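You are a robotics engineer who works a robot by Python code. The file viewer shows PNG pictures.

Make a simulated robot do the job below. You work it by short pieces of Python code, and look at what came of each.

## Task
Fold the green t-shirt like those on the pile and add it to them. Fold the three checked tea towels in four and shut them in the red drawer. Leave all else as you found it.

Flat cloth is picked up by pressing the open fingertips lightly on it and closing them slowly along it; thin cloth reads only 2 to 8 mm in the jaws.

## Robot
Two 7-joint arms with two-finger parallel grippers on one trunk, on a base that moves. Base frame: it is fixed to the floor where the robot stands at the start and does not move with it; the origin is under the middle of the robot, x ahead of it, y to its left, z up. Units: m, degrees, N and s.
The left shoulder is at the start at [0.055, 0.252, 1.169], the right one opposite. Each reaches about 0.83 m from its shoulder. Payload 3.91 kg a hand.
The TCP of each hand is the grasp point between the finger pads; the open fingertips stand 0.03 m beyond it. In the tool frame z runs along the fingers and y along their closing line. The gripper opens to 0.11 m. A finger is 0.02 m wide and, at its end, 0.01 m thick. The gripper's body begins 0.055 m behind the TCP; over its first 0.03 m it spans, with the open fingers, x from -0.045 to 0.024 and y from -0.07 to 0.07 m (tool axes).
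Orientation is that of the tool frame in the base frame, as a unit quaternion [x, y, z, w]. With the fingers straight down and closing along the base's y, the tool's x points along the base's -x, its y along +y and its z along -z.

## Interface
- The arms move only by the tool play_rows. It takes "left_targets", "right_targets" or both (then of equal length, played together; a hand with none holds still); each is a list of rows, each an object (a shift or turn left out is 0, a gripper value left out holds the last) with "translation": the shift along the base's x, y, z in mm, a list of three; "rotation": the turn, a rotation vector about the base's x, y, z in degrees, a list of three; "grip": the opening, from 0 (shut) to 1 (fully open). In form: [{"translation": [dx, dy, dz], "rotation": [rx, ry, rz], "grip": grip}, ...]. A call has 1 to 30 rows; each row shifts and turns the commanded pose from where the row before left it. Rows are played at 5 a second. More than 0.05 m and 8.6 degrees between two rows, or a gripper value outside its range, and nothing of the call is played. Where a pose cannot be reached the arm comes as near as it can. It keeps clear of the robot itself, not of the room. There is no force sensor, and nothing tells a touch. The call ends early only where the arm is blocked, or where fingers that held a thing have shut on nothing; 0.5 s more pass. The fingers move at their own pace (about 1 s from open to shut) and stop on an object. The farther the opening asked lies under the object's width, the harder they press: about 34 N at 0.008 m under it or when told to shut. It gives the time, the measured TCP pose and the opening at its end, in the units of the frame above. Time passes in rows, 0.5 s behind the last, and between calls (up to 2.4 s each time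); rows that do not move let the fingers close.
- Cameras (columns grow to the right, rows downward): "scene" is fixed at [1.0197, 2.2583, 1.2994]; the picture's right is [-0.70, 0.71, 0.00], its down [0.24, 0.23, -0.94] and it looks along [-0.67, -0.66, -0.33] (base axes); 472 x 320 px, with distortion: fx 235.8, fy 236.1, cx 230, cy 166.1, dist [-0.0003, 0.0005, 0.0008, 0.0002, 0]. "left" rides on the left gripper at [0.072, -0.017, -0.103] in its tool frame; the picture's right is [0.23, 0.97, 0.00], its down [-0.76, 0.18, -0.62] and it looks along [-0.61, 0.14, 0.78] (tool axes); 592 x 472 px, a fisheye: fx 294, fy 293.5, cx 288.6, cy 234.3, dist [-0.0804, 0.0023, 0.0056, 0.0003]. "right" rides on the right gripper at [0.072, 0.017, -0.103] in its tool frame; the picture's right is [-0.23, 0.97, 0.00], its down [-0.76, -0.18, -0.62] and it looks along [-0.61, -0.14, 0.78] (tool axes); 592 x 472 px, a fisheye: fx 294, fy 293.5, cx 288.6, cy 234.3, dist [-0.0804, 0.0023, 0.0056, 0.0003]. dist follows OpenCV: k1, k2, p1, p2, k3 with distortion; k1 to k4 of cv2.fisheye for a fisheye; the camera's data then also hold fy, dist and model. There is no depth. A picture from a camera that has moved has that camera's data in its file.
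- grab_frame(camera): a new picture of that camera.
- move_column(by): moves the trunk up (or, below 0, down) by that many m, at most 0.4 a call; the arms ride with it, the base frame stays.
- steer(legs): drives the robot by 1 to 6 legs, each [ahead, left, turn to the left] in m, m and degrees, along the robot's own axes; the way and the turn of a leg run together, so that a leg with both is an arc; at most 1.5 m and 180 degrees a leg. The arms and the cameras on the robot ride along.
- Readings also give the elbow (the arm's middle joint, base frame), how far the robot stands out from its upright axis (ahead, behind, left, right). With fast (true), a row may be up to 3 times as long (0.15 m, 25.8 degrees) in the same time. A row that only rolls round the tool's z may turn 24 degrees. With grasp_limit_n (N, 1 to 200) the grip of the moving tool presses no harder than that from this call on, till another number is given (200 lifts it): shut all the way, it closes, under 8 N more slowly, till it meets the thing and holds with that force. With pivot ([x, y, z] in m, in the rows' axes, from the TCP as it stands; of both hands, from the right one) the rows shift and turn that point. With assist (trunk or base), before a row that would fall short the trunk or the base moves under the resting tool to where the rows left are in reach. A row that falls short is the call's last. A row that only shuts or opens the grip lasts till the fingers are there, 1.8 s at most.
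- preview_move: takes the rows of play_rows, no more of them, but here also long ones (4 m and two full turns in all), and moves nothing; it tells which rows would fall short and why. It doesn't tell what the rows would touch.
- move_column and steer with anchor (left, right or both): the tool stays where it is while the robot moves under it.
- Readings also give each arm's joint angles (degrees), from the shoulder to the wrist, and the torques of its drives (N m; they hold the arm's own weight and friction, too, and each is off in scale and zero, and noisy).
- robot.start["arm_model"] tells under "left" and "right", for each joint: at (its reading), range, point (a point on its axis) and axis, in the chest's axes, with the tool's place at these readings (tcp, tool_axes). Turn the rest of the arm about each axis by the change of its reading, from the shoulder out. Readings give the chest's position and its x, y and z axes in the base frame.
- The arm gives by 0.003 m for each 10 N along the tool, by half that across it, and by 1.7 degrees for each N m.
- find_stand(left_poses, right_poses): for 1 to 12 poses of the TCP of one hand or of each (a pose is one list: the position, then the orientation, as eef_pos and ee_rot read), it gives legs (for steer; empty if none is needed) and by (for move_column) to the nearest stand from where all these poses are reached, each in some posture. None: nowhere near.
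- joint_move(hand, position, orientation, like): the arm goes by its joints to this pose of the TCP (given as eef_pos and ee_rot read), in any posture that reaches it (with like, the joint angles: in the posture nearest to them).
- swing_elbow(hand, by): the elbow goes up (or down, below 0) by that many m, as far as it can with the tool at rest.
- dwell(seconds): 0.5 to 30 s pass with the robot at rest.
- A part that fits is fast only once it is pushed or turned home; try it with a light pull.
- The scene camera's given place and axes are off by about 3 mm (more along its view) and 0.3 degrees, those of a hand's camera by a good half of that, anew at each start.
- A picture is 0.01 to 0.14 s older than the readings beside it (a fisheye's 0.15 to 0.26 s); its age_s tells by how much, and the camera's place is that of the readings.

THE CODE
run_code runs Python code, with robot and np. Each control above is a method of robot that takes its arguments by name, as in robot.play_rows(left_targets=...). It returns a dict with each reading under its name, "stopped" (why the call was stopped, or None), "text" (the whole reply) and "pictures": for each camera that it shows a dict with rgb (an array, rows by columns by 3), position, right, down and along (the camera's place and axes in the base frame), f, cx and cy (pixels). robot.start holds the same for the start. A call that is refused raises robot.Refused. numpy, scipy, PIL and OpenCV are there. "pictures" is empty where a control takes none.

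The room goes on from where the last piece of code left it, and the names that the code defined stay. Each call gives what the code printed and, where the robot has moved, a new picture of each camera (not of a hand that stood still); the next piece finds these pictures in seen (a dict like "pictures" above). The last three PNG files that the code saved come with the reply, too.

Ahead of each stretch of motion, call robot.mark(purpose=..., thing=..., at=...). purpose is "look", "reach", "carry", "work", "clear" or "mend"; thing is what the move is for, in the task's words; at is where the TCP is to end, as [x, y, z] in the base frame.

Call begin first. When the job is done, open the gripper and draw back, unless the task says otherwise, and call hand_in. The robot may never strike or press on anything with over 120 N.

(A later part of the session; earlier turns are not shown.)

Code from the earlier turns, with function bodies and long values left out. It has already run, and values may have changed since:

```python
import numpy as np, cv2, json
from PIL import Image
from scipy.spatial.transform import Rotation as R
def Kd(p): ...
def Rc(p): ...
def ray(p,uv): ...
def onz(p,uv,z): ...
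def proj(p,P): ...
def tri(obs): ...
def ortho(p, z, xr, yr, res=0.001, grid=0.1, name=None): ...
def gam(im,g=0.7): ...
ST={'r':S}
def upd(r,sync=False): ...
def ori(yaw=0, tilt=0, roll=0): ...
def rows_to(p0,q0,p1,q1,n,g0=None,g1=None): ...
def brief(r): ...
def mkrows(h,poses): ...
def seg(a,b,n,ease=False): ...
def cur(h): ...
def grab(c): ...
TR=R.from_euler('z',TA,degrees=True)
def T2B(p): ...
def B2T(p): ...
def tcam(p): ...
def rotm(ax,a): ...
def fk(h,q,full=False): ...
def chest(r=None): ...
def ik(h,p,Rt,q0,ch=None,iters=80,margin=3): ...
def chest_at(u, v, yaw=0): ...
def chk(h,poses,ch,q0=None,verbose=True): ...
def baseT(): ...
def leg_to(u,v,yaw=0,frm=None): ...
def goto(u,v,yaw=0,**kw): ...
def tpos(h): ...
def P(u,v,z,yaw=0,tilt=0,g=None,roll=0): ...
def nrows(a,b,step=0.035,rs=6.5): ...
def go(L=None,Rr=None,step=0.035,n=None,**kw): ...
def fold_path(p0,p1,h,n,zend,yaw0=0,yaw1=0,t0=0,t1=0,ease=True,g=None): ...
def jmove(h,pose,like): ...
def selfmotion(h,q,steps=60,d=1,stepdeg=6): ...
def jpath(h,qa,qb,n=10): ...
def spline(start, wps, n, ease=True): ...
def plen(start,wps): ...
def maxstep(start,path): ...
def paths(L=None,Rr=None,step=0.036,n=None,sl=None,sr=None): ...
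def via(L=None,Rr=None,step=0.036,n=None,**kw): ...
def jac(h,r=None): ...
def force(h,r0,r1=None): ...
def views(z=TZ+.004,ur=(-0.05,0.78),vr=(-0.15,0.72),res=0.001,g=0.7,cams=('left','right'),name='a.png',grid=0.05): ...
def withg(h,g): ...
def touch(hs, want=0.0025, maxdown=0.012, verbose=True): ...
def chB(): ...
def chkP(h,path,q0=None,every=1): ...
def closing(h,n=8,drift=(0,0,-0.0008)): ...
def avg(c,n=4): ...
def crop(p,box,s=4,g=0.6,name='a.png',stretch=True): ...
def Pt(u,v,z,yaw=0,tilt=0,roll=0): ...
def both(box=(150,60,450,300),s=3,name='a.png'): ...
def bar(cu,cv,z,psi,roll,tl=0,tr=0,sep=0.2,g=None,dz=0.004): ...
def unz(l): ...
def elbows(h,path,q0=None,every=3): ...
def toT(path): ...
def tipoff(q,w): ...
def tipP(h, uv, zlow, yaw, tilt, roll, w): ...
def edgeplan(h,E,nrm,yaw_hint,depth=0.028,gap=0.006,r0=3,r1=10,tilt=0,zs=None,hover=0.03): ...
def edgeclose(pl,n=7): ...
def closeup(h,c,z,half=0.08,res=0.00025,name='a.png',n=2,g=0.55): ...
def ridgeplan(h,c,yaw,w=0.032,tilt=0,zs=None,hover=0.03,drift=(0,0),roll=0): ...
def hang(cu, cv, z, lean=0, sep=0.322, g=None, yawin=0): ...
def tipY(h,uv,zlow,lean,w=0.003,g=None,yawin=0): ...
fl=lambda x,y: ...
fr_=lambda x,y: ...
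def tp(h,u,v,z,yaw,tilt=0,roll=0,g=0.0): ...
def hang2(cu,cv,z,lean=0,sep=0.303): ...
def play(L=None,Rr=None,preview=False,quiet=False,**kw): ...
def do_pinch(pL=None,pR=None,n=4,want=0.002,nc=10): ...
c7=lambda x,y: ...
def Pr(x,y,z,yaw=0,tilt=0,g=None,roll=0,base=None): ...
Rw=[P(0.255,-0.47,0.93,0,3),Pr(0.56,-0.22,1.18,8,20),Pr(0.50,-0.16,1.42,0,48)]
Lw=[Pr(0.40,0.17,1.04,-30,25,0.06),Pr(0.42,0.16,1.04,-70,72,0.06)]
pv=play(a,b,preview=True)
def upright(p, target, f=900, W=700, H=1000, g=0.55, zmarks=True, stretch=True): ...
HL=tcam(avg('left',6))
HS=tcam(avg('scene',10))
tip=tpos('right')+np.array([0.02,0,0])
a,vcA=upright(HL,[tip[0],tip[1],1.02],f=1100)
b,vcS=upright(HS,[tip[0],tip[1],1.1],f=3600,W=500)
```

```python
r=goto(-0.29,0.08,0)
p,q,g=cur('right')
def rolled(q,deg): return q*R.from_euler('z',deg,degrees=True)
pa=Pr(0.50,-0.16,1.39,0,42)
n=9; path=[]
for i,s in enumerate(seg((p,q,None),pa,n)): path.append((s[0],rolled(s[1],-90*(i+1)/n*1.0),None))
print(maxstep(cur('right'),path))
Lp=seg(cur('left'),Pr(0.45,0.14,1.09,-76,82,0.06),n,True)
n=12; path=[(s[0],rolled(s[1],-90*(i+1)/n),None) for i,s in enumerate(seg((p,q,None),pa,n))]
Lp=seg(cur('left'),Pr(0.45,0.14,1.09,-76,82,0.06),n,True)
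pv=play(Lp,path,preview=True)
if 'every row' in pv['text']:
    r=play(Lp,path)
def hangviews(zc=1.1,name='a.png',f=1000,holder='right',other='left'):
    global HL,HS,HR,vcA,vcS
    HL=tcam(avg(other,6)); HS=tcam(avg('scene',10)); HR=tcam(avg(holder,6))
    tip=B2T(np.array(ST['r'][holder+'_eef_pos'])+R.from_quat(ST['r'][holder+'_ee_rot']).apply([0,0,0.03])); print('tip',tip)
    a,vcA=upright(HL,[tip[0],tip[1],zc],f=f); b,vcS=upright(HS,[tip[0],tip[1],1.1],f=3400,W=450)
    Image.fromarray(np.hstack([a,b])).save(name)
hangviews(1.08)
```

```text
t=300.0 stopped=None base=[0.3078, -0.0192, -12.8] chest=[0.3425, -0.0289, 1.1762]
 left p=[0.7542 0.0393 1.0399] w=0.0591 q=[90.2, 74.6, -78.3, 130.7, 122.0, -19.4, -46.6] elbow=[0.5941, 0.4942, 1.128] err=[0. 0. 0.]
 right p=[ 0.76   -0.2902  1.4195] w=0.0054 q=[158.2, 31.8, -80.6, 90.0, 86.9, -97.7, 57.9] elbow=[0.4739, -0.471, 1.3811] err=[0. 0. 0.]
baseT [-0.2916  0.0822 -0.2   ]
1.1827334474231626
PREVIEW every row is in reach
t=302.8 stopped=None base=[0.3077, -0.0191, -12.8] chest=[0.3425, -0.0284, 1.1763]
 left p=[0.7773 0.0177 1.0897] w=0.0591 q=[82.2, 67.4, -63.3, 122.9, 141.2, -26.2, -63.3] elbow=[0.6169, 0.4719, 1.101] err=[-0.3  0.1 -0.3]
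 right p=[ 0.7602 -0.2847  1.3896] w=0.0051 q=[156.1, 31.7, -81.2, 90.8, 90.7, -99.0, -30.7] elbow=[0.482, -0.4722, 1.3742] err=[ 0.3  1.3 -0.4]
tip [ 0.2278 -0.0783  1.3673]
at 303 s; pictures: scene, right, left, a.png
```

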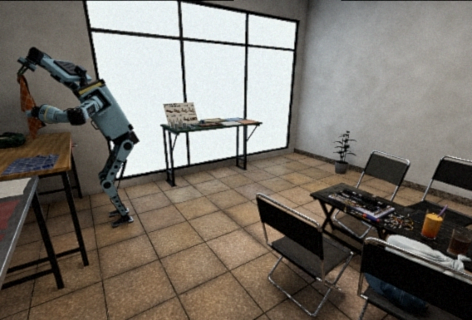

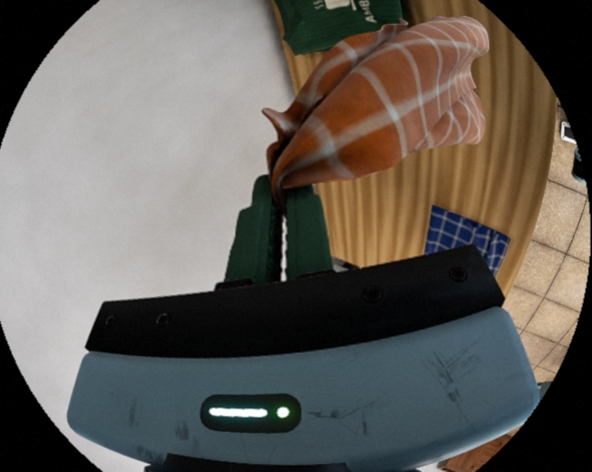

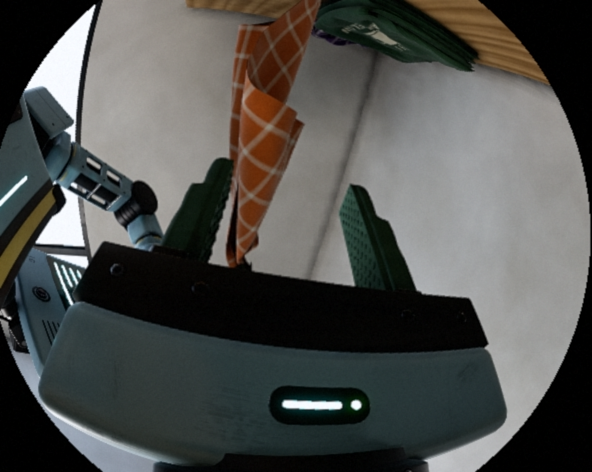

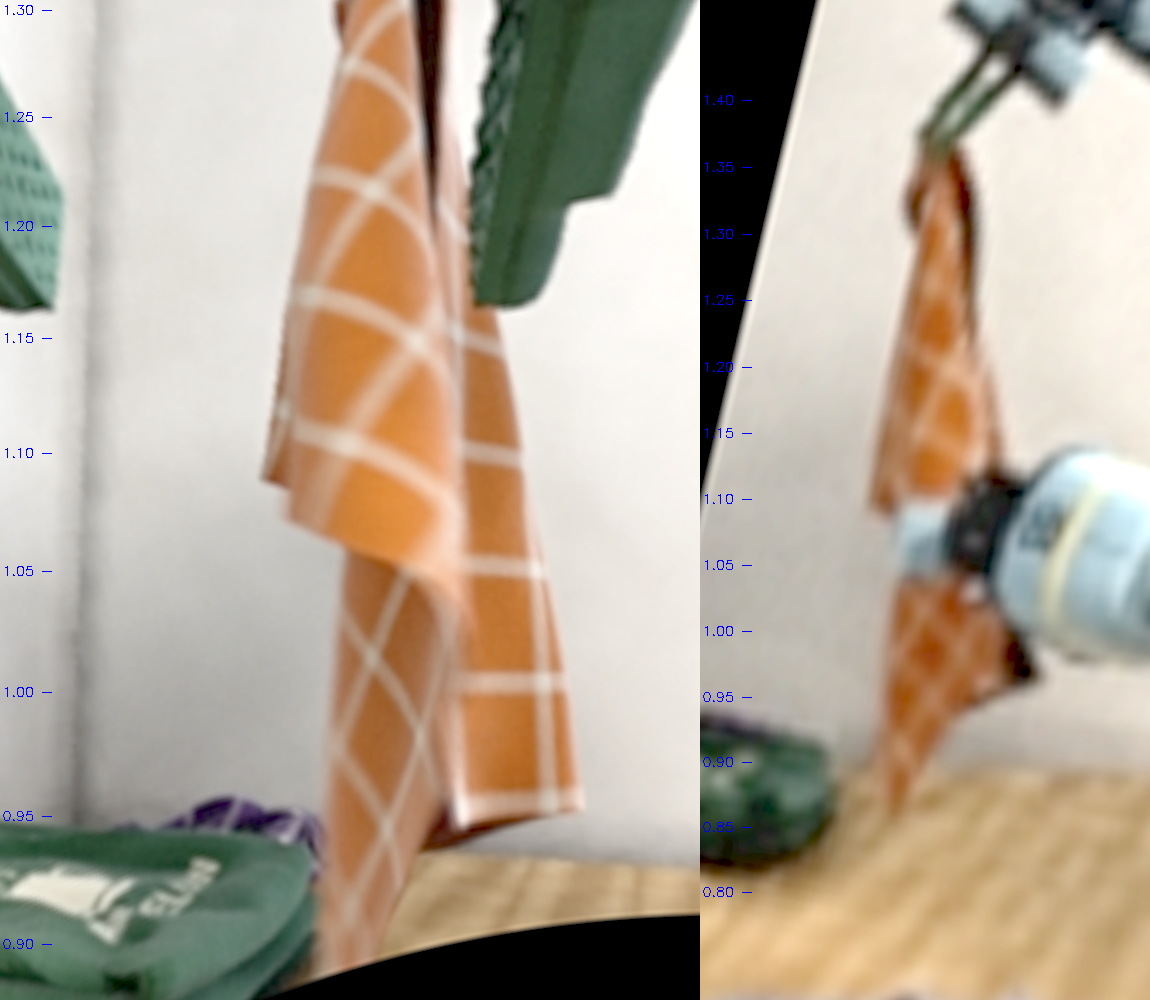

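```python
p,q,g=cur('right'); n=5
path=[(p,rolled(q,-90*(i+1)/n),None) for i in range(n)]
pv=play(None,path,preview=True)
r=play(None,path); r=robot.dwell(seconds=1.0); upd(r)
hangviews(1.08)
```

```text
PREVIEW every row is in reach
t=307.0 stopped=None base=[0.3077, -0.0191, -12.8] chest=[0.3424, -0.028, 1.1763]
 left p=[0.7769 0.0179 1.09  ] w=0.0591 q=[82.2, 67.4, -63.3, 122.9, 141.2, -26.2, -63.2] elbow=[0.6169, 0.4719, 1.101] err=[-0.7  0.3  0. ]
 right p=[ 0.7598 -0.2844  1.3898] w=0.0048 q=[156.0, 31.7, -81.1, 90.8, 90.6, -99.1, -121.0] elbow=[0.482, -0.4722, 1.3742] err=[-0.1  1.6 -0.2]
tip [ 0.2274 -0.0782  1.3675]
at 308 s; pictures: scene, right, a.png
```

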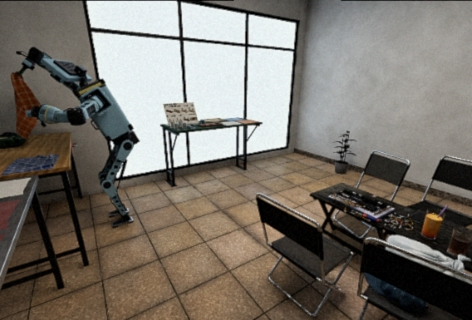

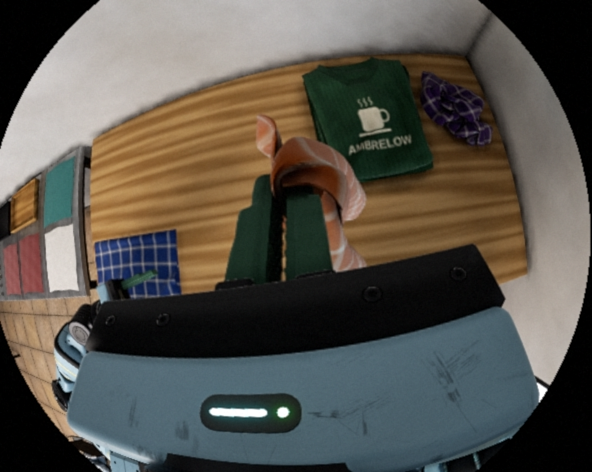

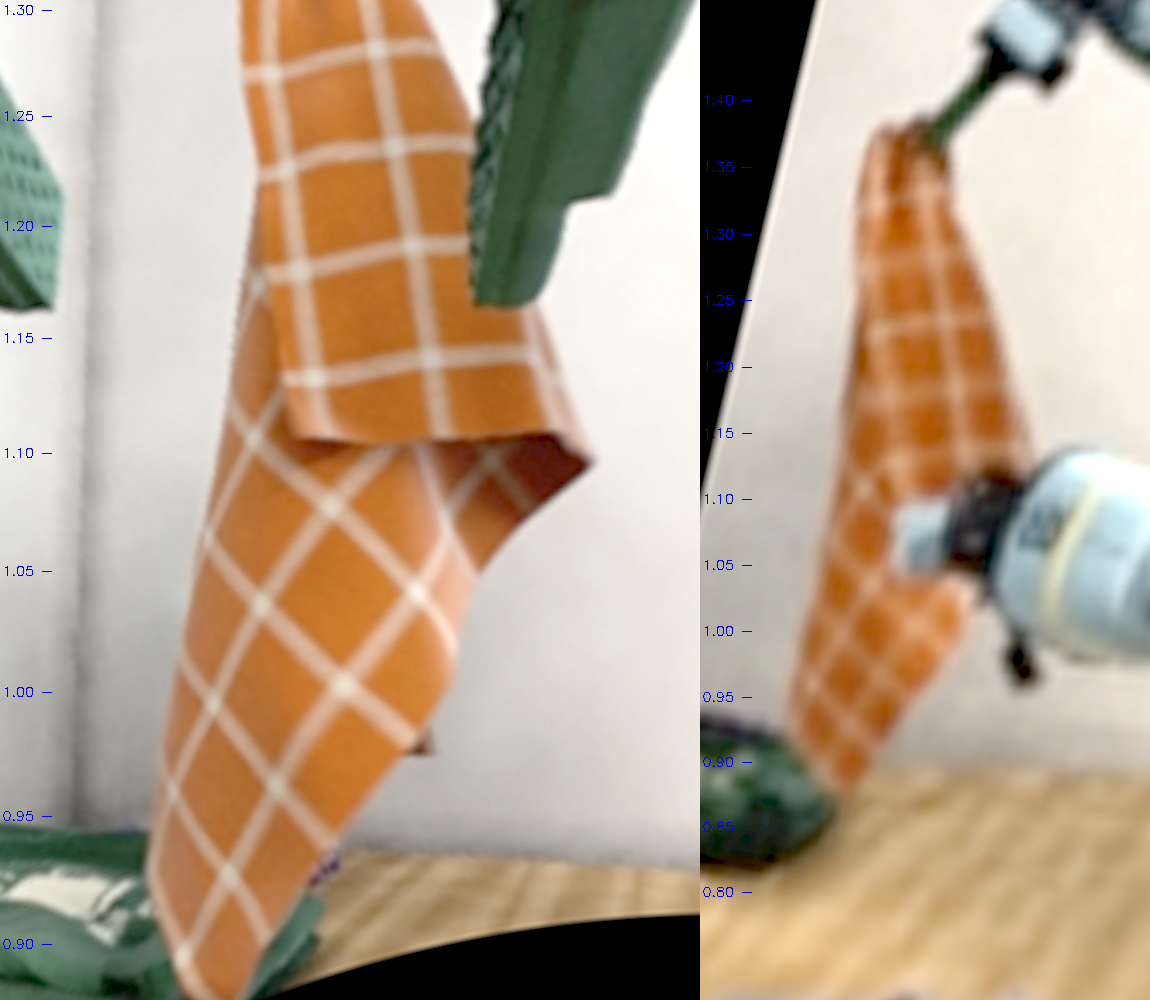

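```python
a=crop(HR,(220,80,420,290),5,0.6,name='a.png')
for d in(0.30,0.34,0.38,0.42):
    X=vcA['position']+ray(vcA,(295,438))[0]*d; print(d,X,proj(HR,X),proj(vcS,X))
print(vcA['position'])
```

```text
0.3 [0.2094 0.046  1.0847] [[240.4565 253.178 ]] [[228.1332 534.7543]]
0.34 [0.2222 0.0087 1.0916] [[260.9453 240.5905]] [[217.091  520.7043]]
0.38 [ 0.235  -0.0285  1.0985] [[282.9537 227.1354]] [[206.3815 507.0776]]
0.42 [ 0.2478 -0.0658  1.1054] [[306.1933 213.0009]] [[195.9898 493.8551]]
[0.1134 0.3255 1.0331]
at 308 s; pictures: a.png
```

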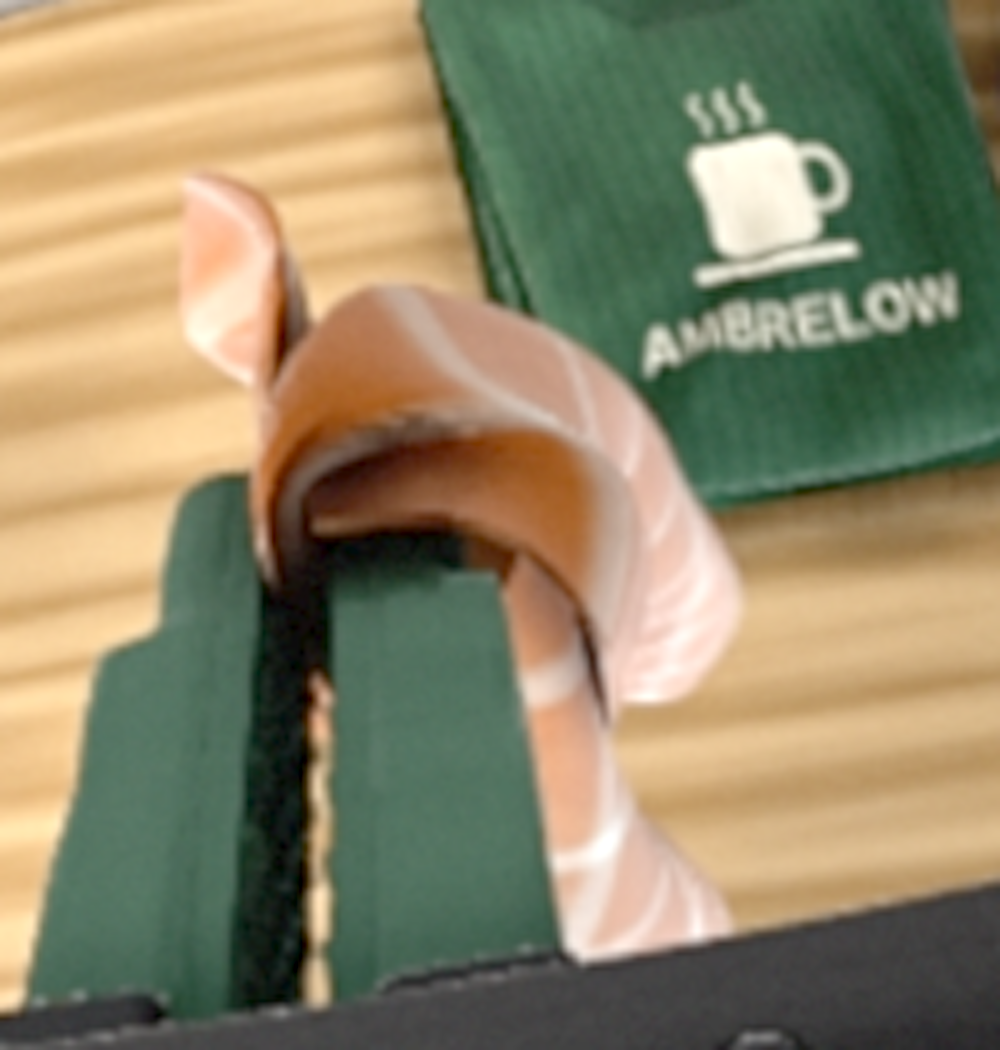

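```python
pr_=Pr(0.50,-0.15,1.39,22,42); qr_=rolled(pr_[1],-180-33)
Rw=[(pr_[0],qr_,None)]
Lw=[P(0.275,0.10,1.115,-100,85,0.045)]
a,b=paths(Lw,Rw); pv=play(a,b,preview=True); elbows('right',b,every=20); elbows('left',a,every=20)
if 'every row' in pv['text']:
    robot.mark(purpose='reach',thing='orange tea towel, second corner',at=T2B([0.25,-0.05,1.115]).tolist())
    r=play(a,b); upd(robot.dwell(seconds=0.8)); hangviews(1.12,f=800)
```

```text
PREVIEW every row is in reach
right 1 [ 0.208 -0.079  1.39 ] [ 156.   32.  -81.   91.   91.  -98. -125.] 0.1mm elbow [-0.023 -0.325  1.371]
right 9 [ 0.208 -0.07   1.39 ] [ 144.   34.  -64.   92.   90.  -98. -171.] 4.9mm elbow [ 0.006 -0.334  1.327]
left 1 [0.167 0.212 1.092] [ 83.  64. -63. 120. 141. -29. -64.] 0.0mm elbow [-0.083  0.621  1.095]
left 9 [0.275 0.1   1.115] [ 94.  28. -63.  74. 146. -61. -74.] 0.0mm elbow [0.059 0.462 1.081]
t=313.5 stopped=None base=[0.3077, -0.0191, -12.8] chest=[0.3425, -0.0281, 1.1764]
 left p=[ 0.8643 -0.1252  1.1149] w=0.0441 q=[91.9, 26.6, -58.4, 74.3, 141.6, -62.9, -71.2] elbow=[0.7299, 0.271, 1.0689] err=[-0.4  0.2 -0.1]
 right p=[ 0.762  -0.2753  1.3896] w=0.0048 q=[146.0, 34.1, -67.4, 91.0, 92.0, -96.4, -172.3] elbow=[0.5011, -0.4911, 1.334] err=[-0.   0.8 -0.4]
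tip [ 0.226  -0.0612  1.3674]
at 314 s; pictures: scene, right, left, a.png
```

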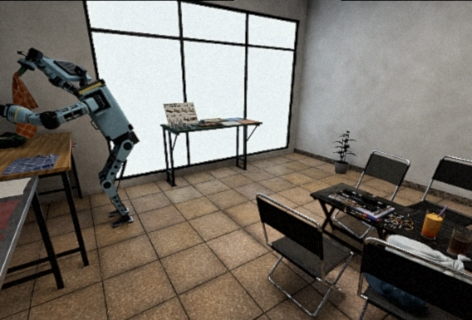

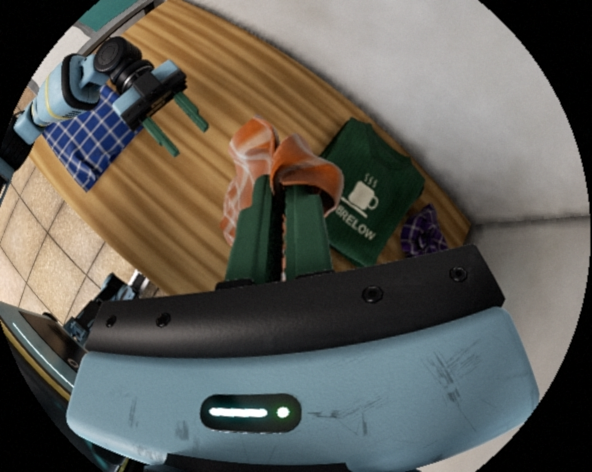

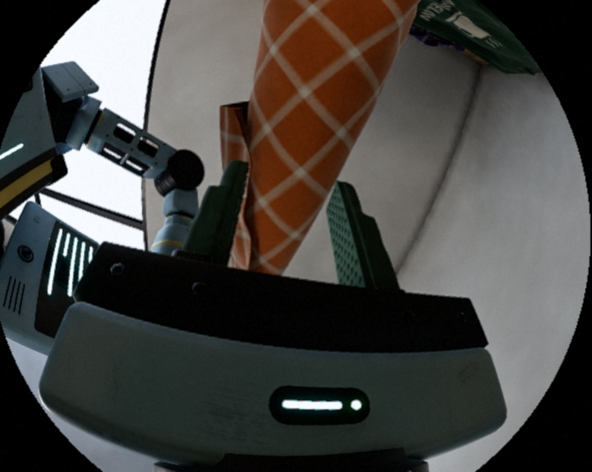

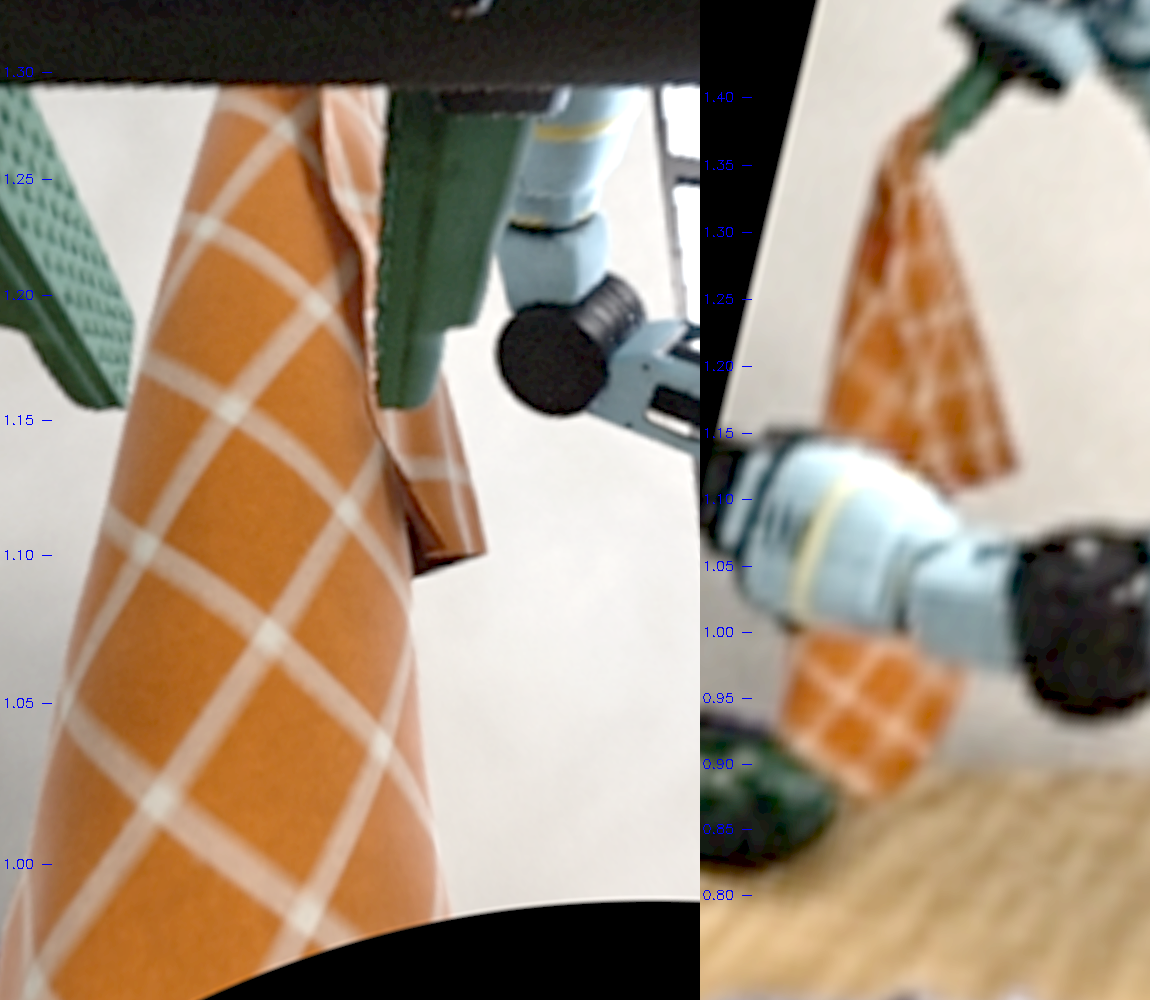

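```python
hangviews(1.1,f=800)
Image.fromarray(np.hstack([gam(HL['rgb'],0.7),gam(HR['rgb'],0.7)])).save('b.png')
Image.fromarray(cv2.resize(gam(HS['rgb'],0.8),None,fx=2.5,fy=2.5,interpolation=cv2.INTER_CUBIC)).save('c.png')
brief(ST['r'])
```

```text
tip [ 0.226  -0.0612  1.3674]
t=314.3 stopped=None base=[0.3077, -0.0191, -12.8] chest=[0.3423, -0.028, 1.1764]
 left p=[ 0.8641 -0.1251  1.1148] w=0.0441 q=[91.9, 26.6, -58.4, 74.4, 141.6, -62.9, -71.2] elbow=[0.7299, 0.271, 1.0689] err=[-0.6  0.3 -0.2]
 right p=[ 0.7618 -0.2751  1.3897] w=0.0048 q=[146.0, 34.1, -67.4, 91.0, 92.1, -96.4, -172.3] elbow=[0.5011, -0.4911, 1.334] err=[-0.2  1.  -0.3]
at 314 s; pictures: a.png, b.png, c.png
```

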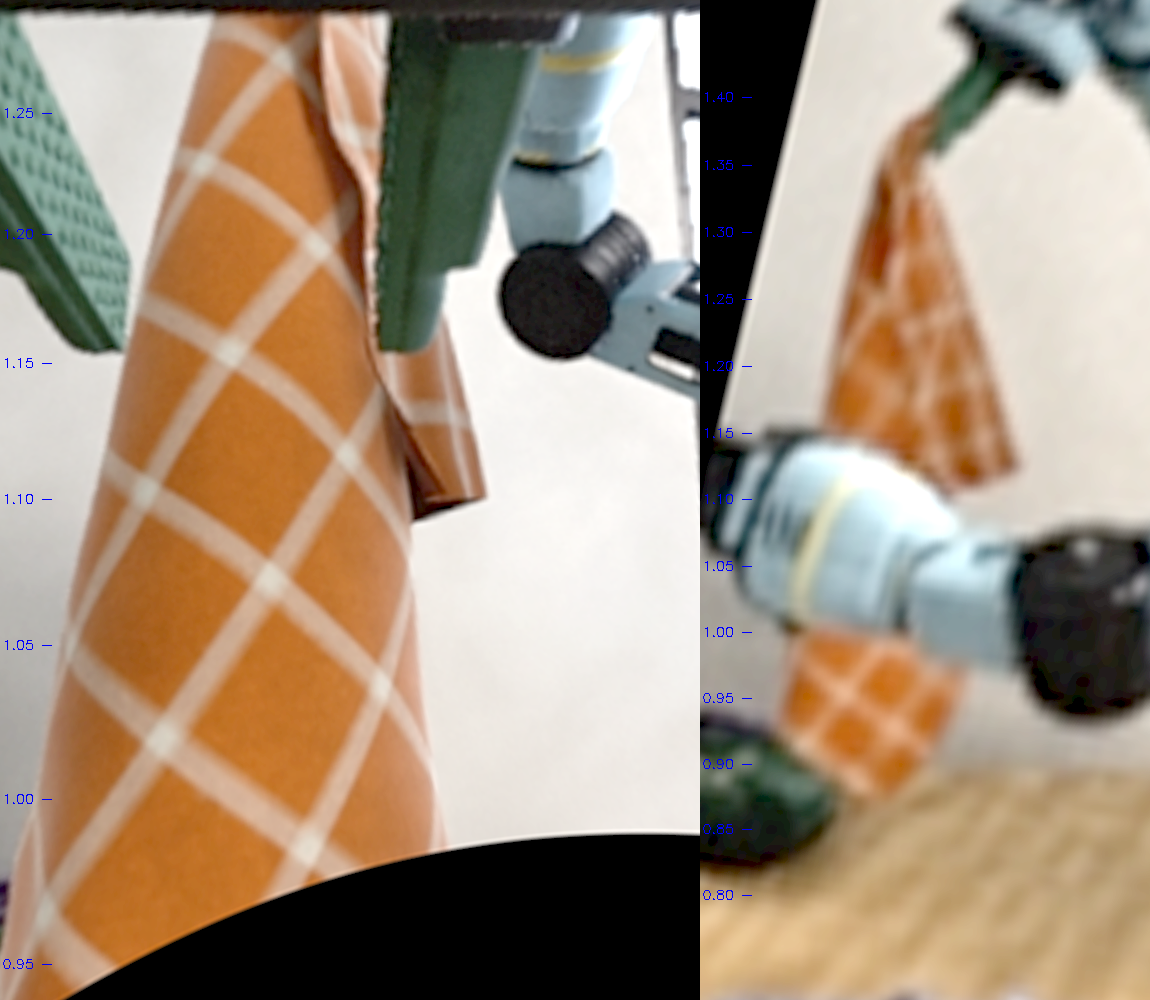

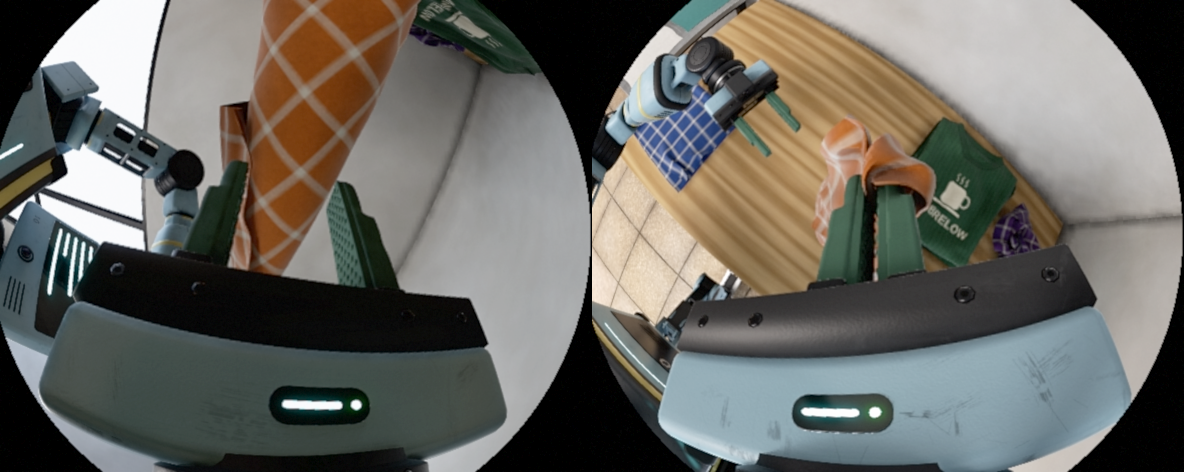

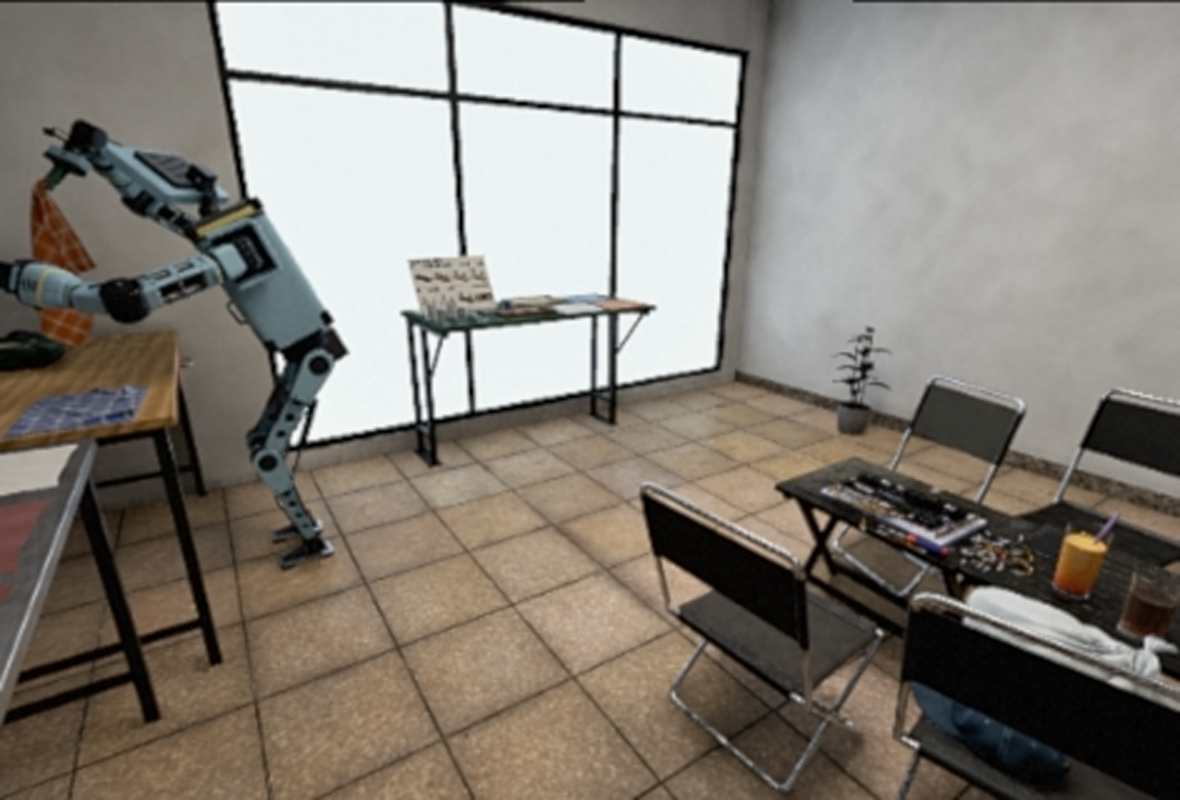

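```python
tgt=np.array([0.19,-0.05,1.11])
a,v1=upright(HL,tgt,f=1800,W=700,H=800,zmarks=True)
b,v2=upright(HS,tgt,f=7000,W=600,H=800,zmarks=True)
Image.fromarray(np.hstack([a,b])).save('a.png')
c=crop(HR,(200,90,380,280),5,name='b.png')
print(HL['position'],HR['position'],HS['position'])
print(proj(HR,tgt),proj(HL,tgt))
```

```text
[0.2754 0.2105 1.0524] [ 0.1825 -0.0519  1.5138] [-0.0937  2.4601  1.2994]
[[225.8278 239.3849]] [[227.7883 116.657 ]]
at 314 s; pictures: a.png, b.png
```

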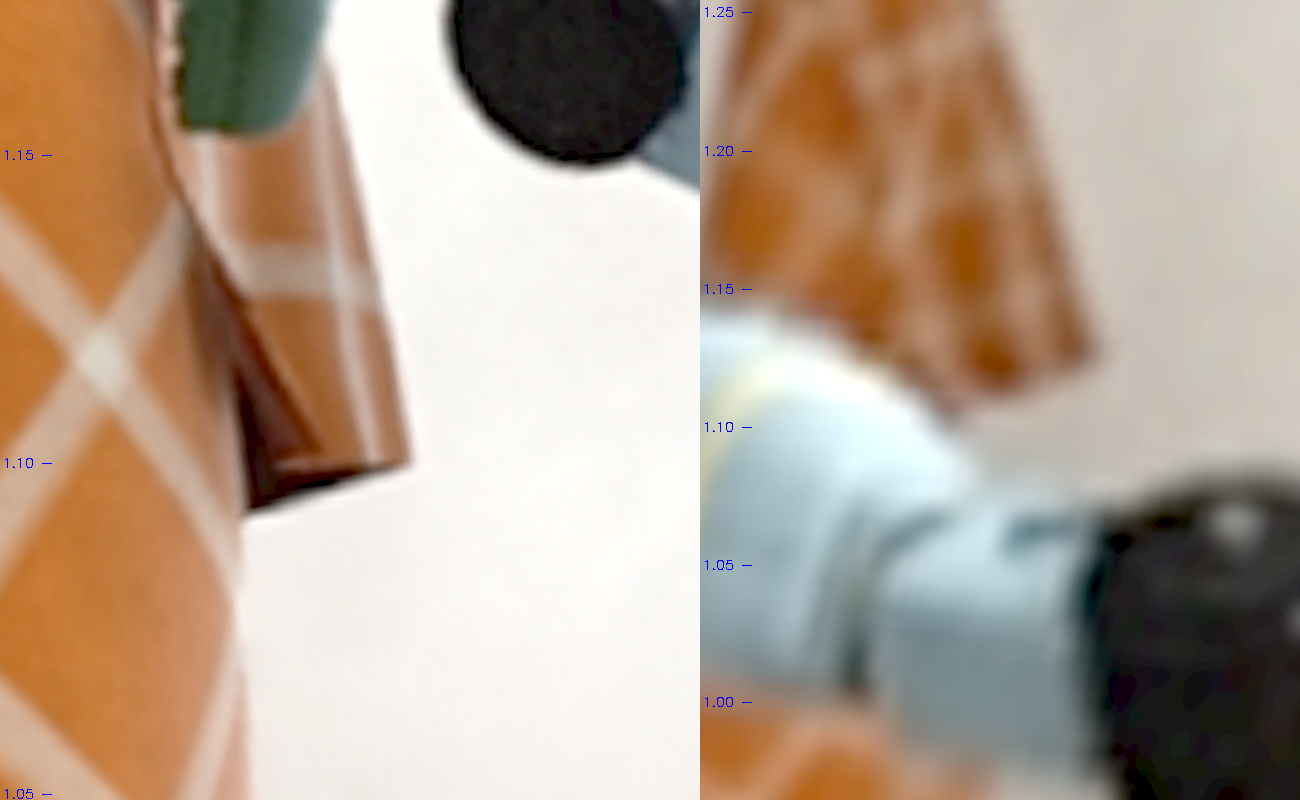

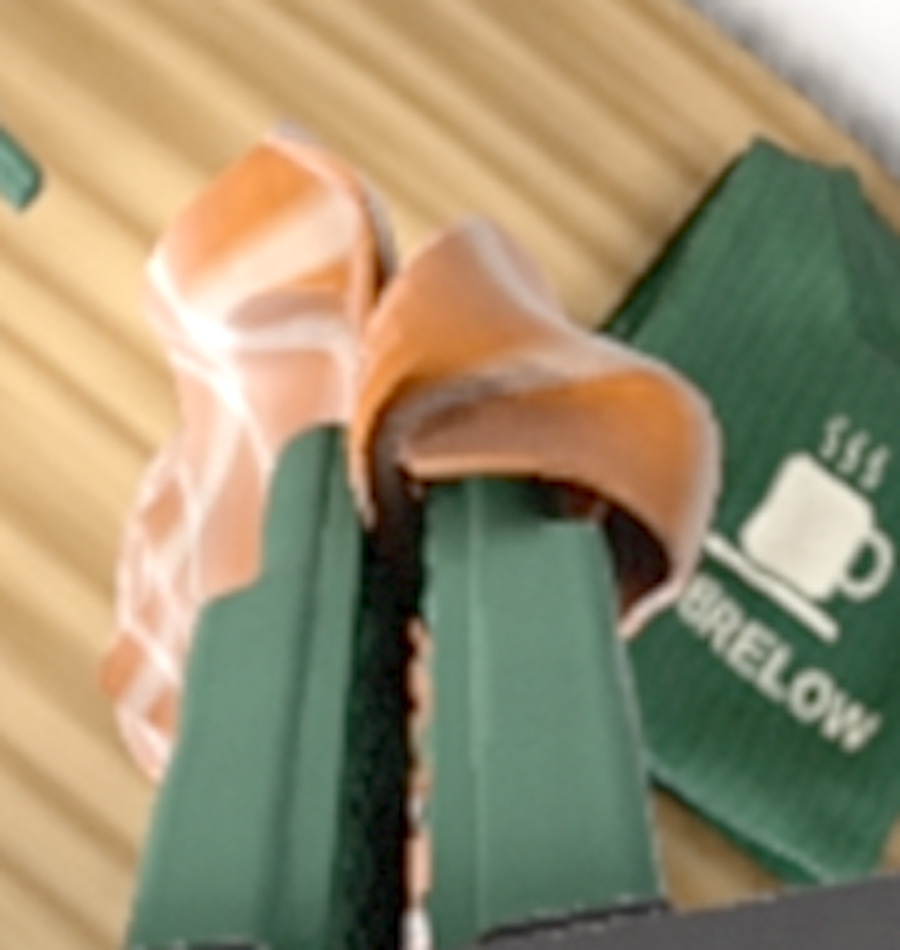

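```python
X,e=tri([(v1,(412,463)),(v2,(1103-700,357))]); print('outer',X.round(3),np.round(e,4),proj(HR,X))
for nm,px in [('orange bit',(100,680)),('low',(155,775)),('side',(120,600)),('up',(160,460))]:
    uv=(200+px[0]/5,90+px[1]/5)
    print(nm,[onz(HR,uv,z)[0].round(3) for z in (0.95,1.1,1.125,1.2)])
for px in [(325,462),(277,465),(245,515),(250,310),(200,225),(160,100)]:
    d=ray(v1,px)[0];o=v1['position']
    print(px,[(o+d*(v-o[1])/d[1]).round(3) for v in (0.0,-0.03,-0.06,-0.09)])
top=gam(ortho(HR,1.115,(0.08,0.32),(-0.18,0.12),0.0003,0.02),0.7)
Image.fromarray(top).save('a.png')
```

```text
outer [ 0.157 -0.118  1.117] [0.0046 0.0046] [[252.4058 288.0739]]
orange bit [array([ 0.207, -0.025,  0.95 ]), array([ 0.2  , -0.032,  1.1  ]), array([ 0.199, -0.033,  1.125]), array([ 0.196, -0.037,  1.2  ])]
low [array([ 0.19 , -0.064,  0.95 ]), array([ 0.188, -0.061,  1.1  ]), array([ 0.188, -0.06 ,  1.125]), array([ 0.187, -0.058,  1.2  ])]
side [array([ 0.236, -0.013,  0.95 ]), array([ 0.222, -0.023,  1.1  ]), array([ 0.22 , -0.025,  1.125]), array([ 0.212, -0.03 ,  1.2  ])]
up [array([0.29 , 0.009, 0.95 ]), array([ 0.261, -0.008,  1.1  ]), array([ 0.256, -0.01 ,  1.125]), array([ 0.242, -0.018,  1.2  ])]
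(325, 462) [array([0.21 , 0.   , 1.091]), array([ 0.2  , -0.03 ,  1.096]), array([ 0.191, -0.06 ,  1.102]), array([ 0.182, -0.09 ,  1.107])]
(277, 465) [array([0.216, 0.   , 1.09 ]), array([ 0.207, -0.03 ,  1.096]), array([ 0.199, -0.06 ,  1.101]), array([ 0.19 , -0.09 ,  1.106])]
(245, 515) [array([0.22 , 0.   , 1.084]), array([ 0.212, -0.03 ,  1.088]), array([ 0.204, -0.06 ,  1.093]), array([ 0.196, -0.09 ,  1.097])]
(250, 310) [array([0.22, 0.  , 1.11]), array([ 0.212, -0.03 ,  1.118]), array([ 0.204, -0.06 ,  1.126]), array([ 0.196, -0.09 ,  1.134])]
(200, 225) [array([ 0.226, -0.   ,  1.12 ]), array([ 0.219, -0.03 ,  1.13 ]), array([ 0.212, -0.06 ,  1.139]), array([ 0.205, -0.09 ,  1.149])]
(160, 100) [array([0.232, 0.   , 1.136]), array([ 0.225, -0.03 ,  1.148]), array([ 0.219, -0.06 ,  1.16 ]), array([ 0.213, -0.09 ,  1.172])]
at 314 s; pictures: a.png
```

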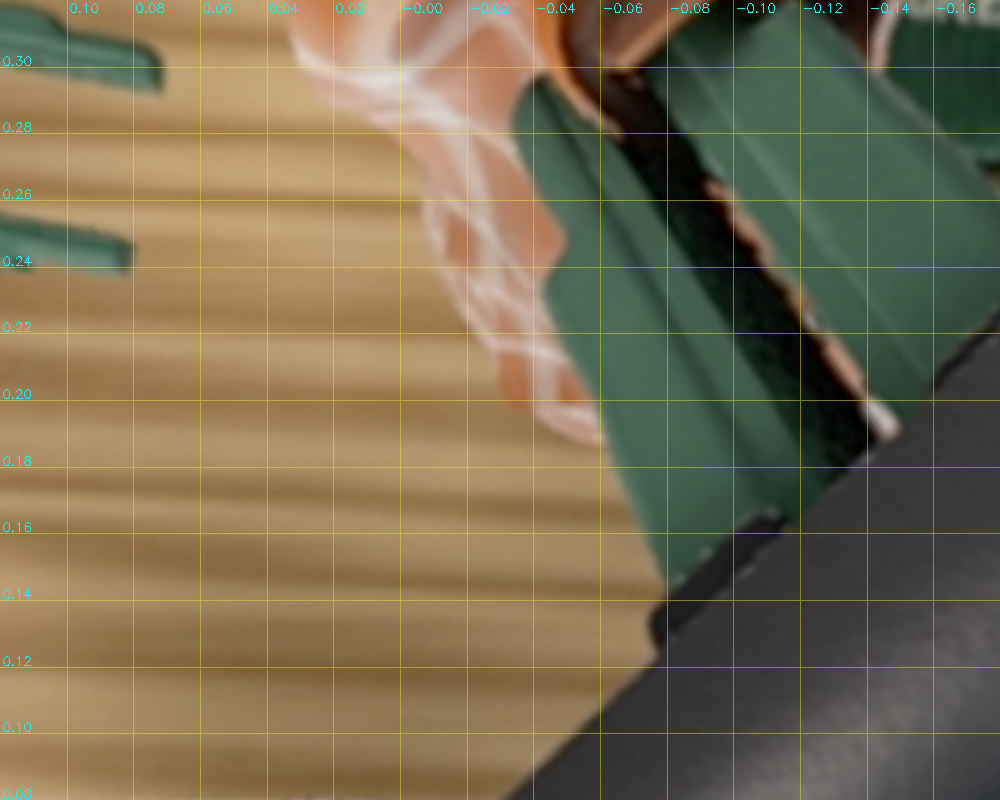

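```python
C2=np.array([0.200,-0.031,1.097]); psi=-118
d=np.array([np.cos(np.radians(psi)),np.sin(np.radians(psi)),0]); nn=np.array([-d[1],d[0],0]); print(d,nn)
def airpose(s,nin,z,w=0.036,tilt=90,roll=0):
    # s: fingertip advance past C2; nin: inner pad's offset from C2 along nn; z: fingertip centre height
    tip=C2+d*s+nn*(nin-w/2); tip[2]=z
    q=rolled(ori(psi,tilt),roll); c=tip-q.apply([0,0,0.03])
    return (T2B(c),TR*q,w/0.11)
pre=airpose(-0.018,0.007,1.092)
fin=airpose(0.028,0.010,1.108)
print(B2T(pre[0]),B2T(fin[0]))
pv=via([pre,fin],preview=True); print(pv['text'][:300])
if 'every row' in pv['text']:
    robot.mark(purpose='reach',thing='orange tea towel',at=[float(x) for x in fin[0]])
    via([pre],step=0.03)
    HL=tcam(avg('left',6)); HR=tcam(avg('right',4))
    a,v1=upright(HL,C2,f=900,W=700,H=800)
    b=gam(ortho(HR,1.10,(0.10,0.34),(-0.12,0.09),0.0003,0.02),0.7)
    Image.fromarray(np.hstack([a,b[:800]])).save('a.png')
```

```text
[-0.4695 -0.8829  0.    ] [ 0.8829 -0.4695  0.    ]
[0.2128 0.0165 1.092 ] [ 0.1939 -0.0255  1.108 ]
PREVIEW every row is in reach
every row is in reach
t=315.8 stopped=None base=[0.3077, -0.0191, -12.8] chest=[0.3425, -0.0283, 1.176]
 left p=[ 0.7851 -0.1929  1.0924] w=0.0348 q=[87.4, 12.7, -56.3, 68.9, 141.2, -73.7, -75.8] elbow=[0.7239, 0.193, 1.0371] err=[-0.7  0.4  0.4]
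 right p=[ 0.7618 -0.2754  1.3896] w=0.0048 q=[146.1, 34.0, -67.4, 90.9, 92.1, -96.5, -172.3] elbow=[0.5011, -0.4911, 1.334] err=[-0.2  0.7 -0.4]
at 316 s; pictures: scene, left, a.png
```

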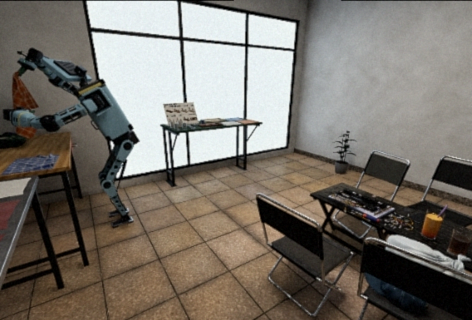

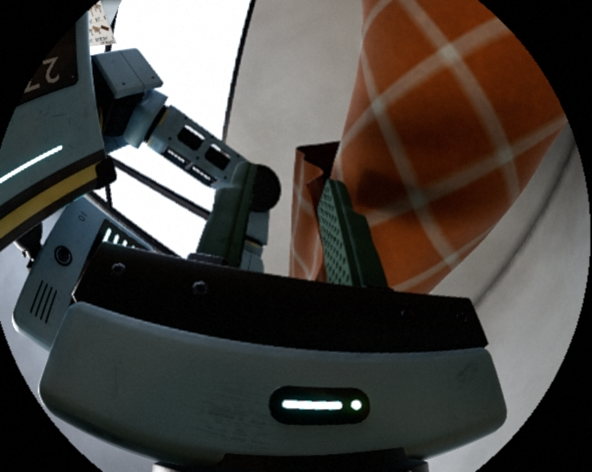

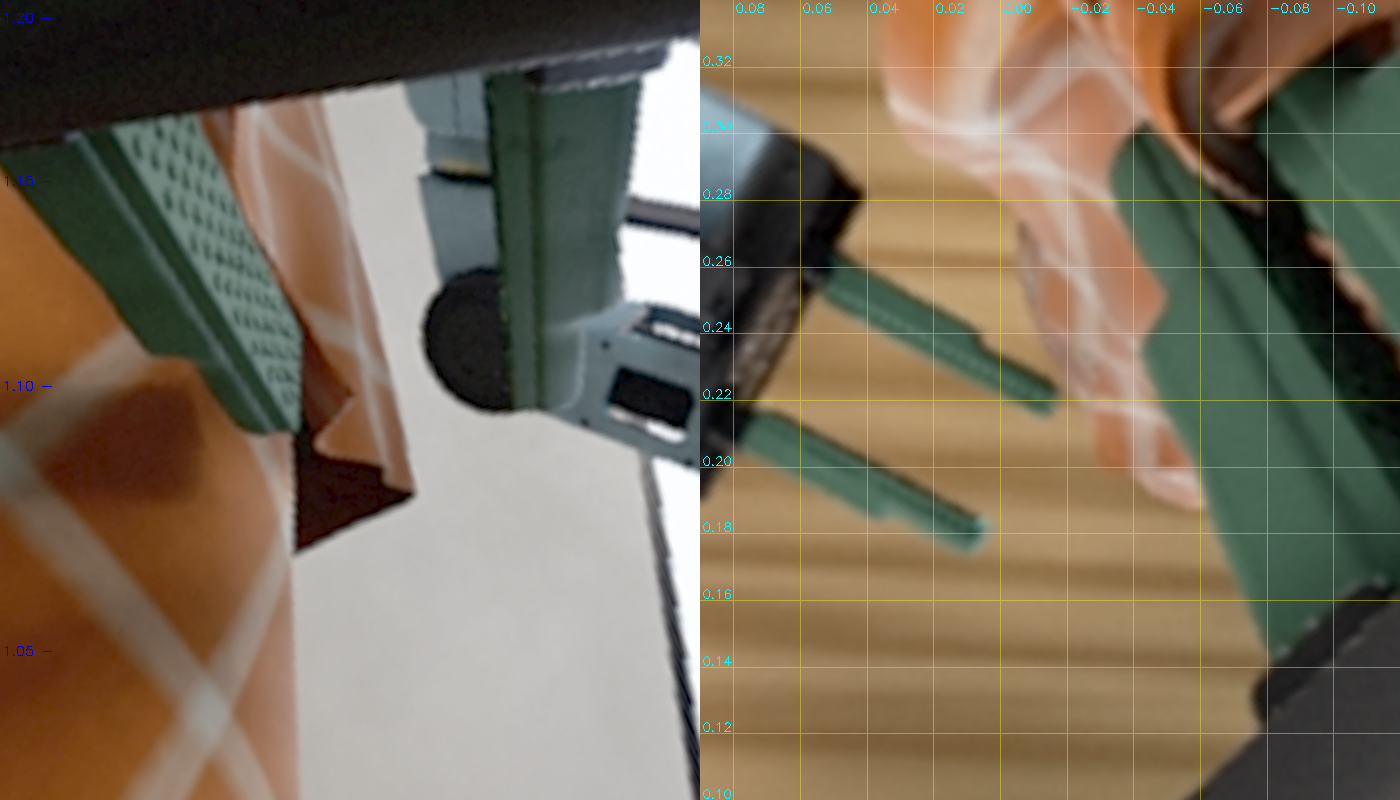

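```python
via([airpose(0.002,0.011,1.092),airpose(0.020,0.014,1.097),airpose(0.028,0.014,1.107)],n=6)
HL=tcam(avg('left',6)); HR=tcam(avg('right',4))
a,v1=upright(HL,C2+[0,0,0.01],f=800,W=700,H=800)
b=gam(ortho(HR,1.11,(0.10,0.34),(-0.12,0.09),0.0003,0.02),0.7)
Image.fromarray(np.hstack([a,b[:800]])).save('a.png')
```

```text
t=317.5 stopped=None base=[0.3077, -0.0191, -12.8] chest=[0.3425, -0.0281, 1.176]
 left p=[ 0.7604 -0.2326  1.1074] w=0.0348 q=[88.2, 8.2, -56.6, 70.0, 138.6, -69.1, -72.9] elbow=[0.7217, 0.166, 1.0399] err=[-0.8  0.2  0.4]
 right p=[ 0.7618 -0.2751  1.3896] w=0.0048 q=[146.1, 34.0, -67.4, 90.9, 92.1, -96.5, -172.3] elbow=[0.5011, -0.4911, 1.334] err=[-0.2  1.  -0.4]
at 318 s; pictures: scene, left, a.png
```

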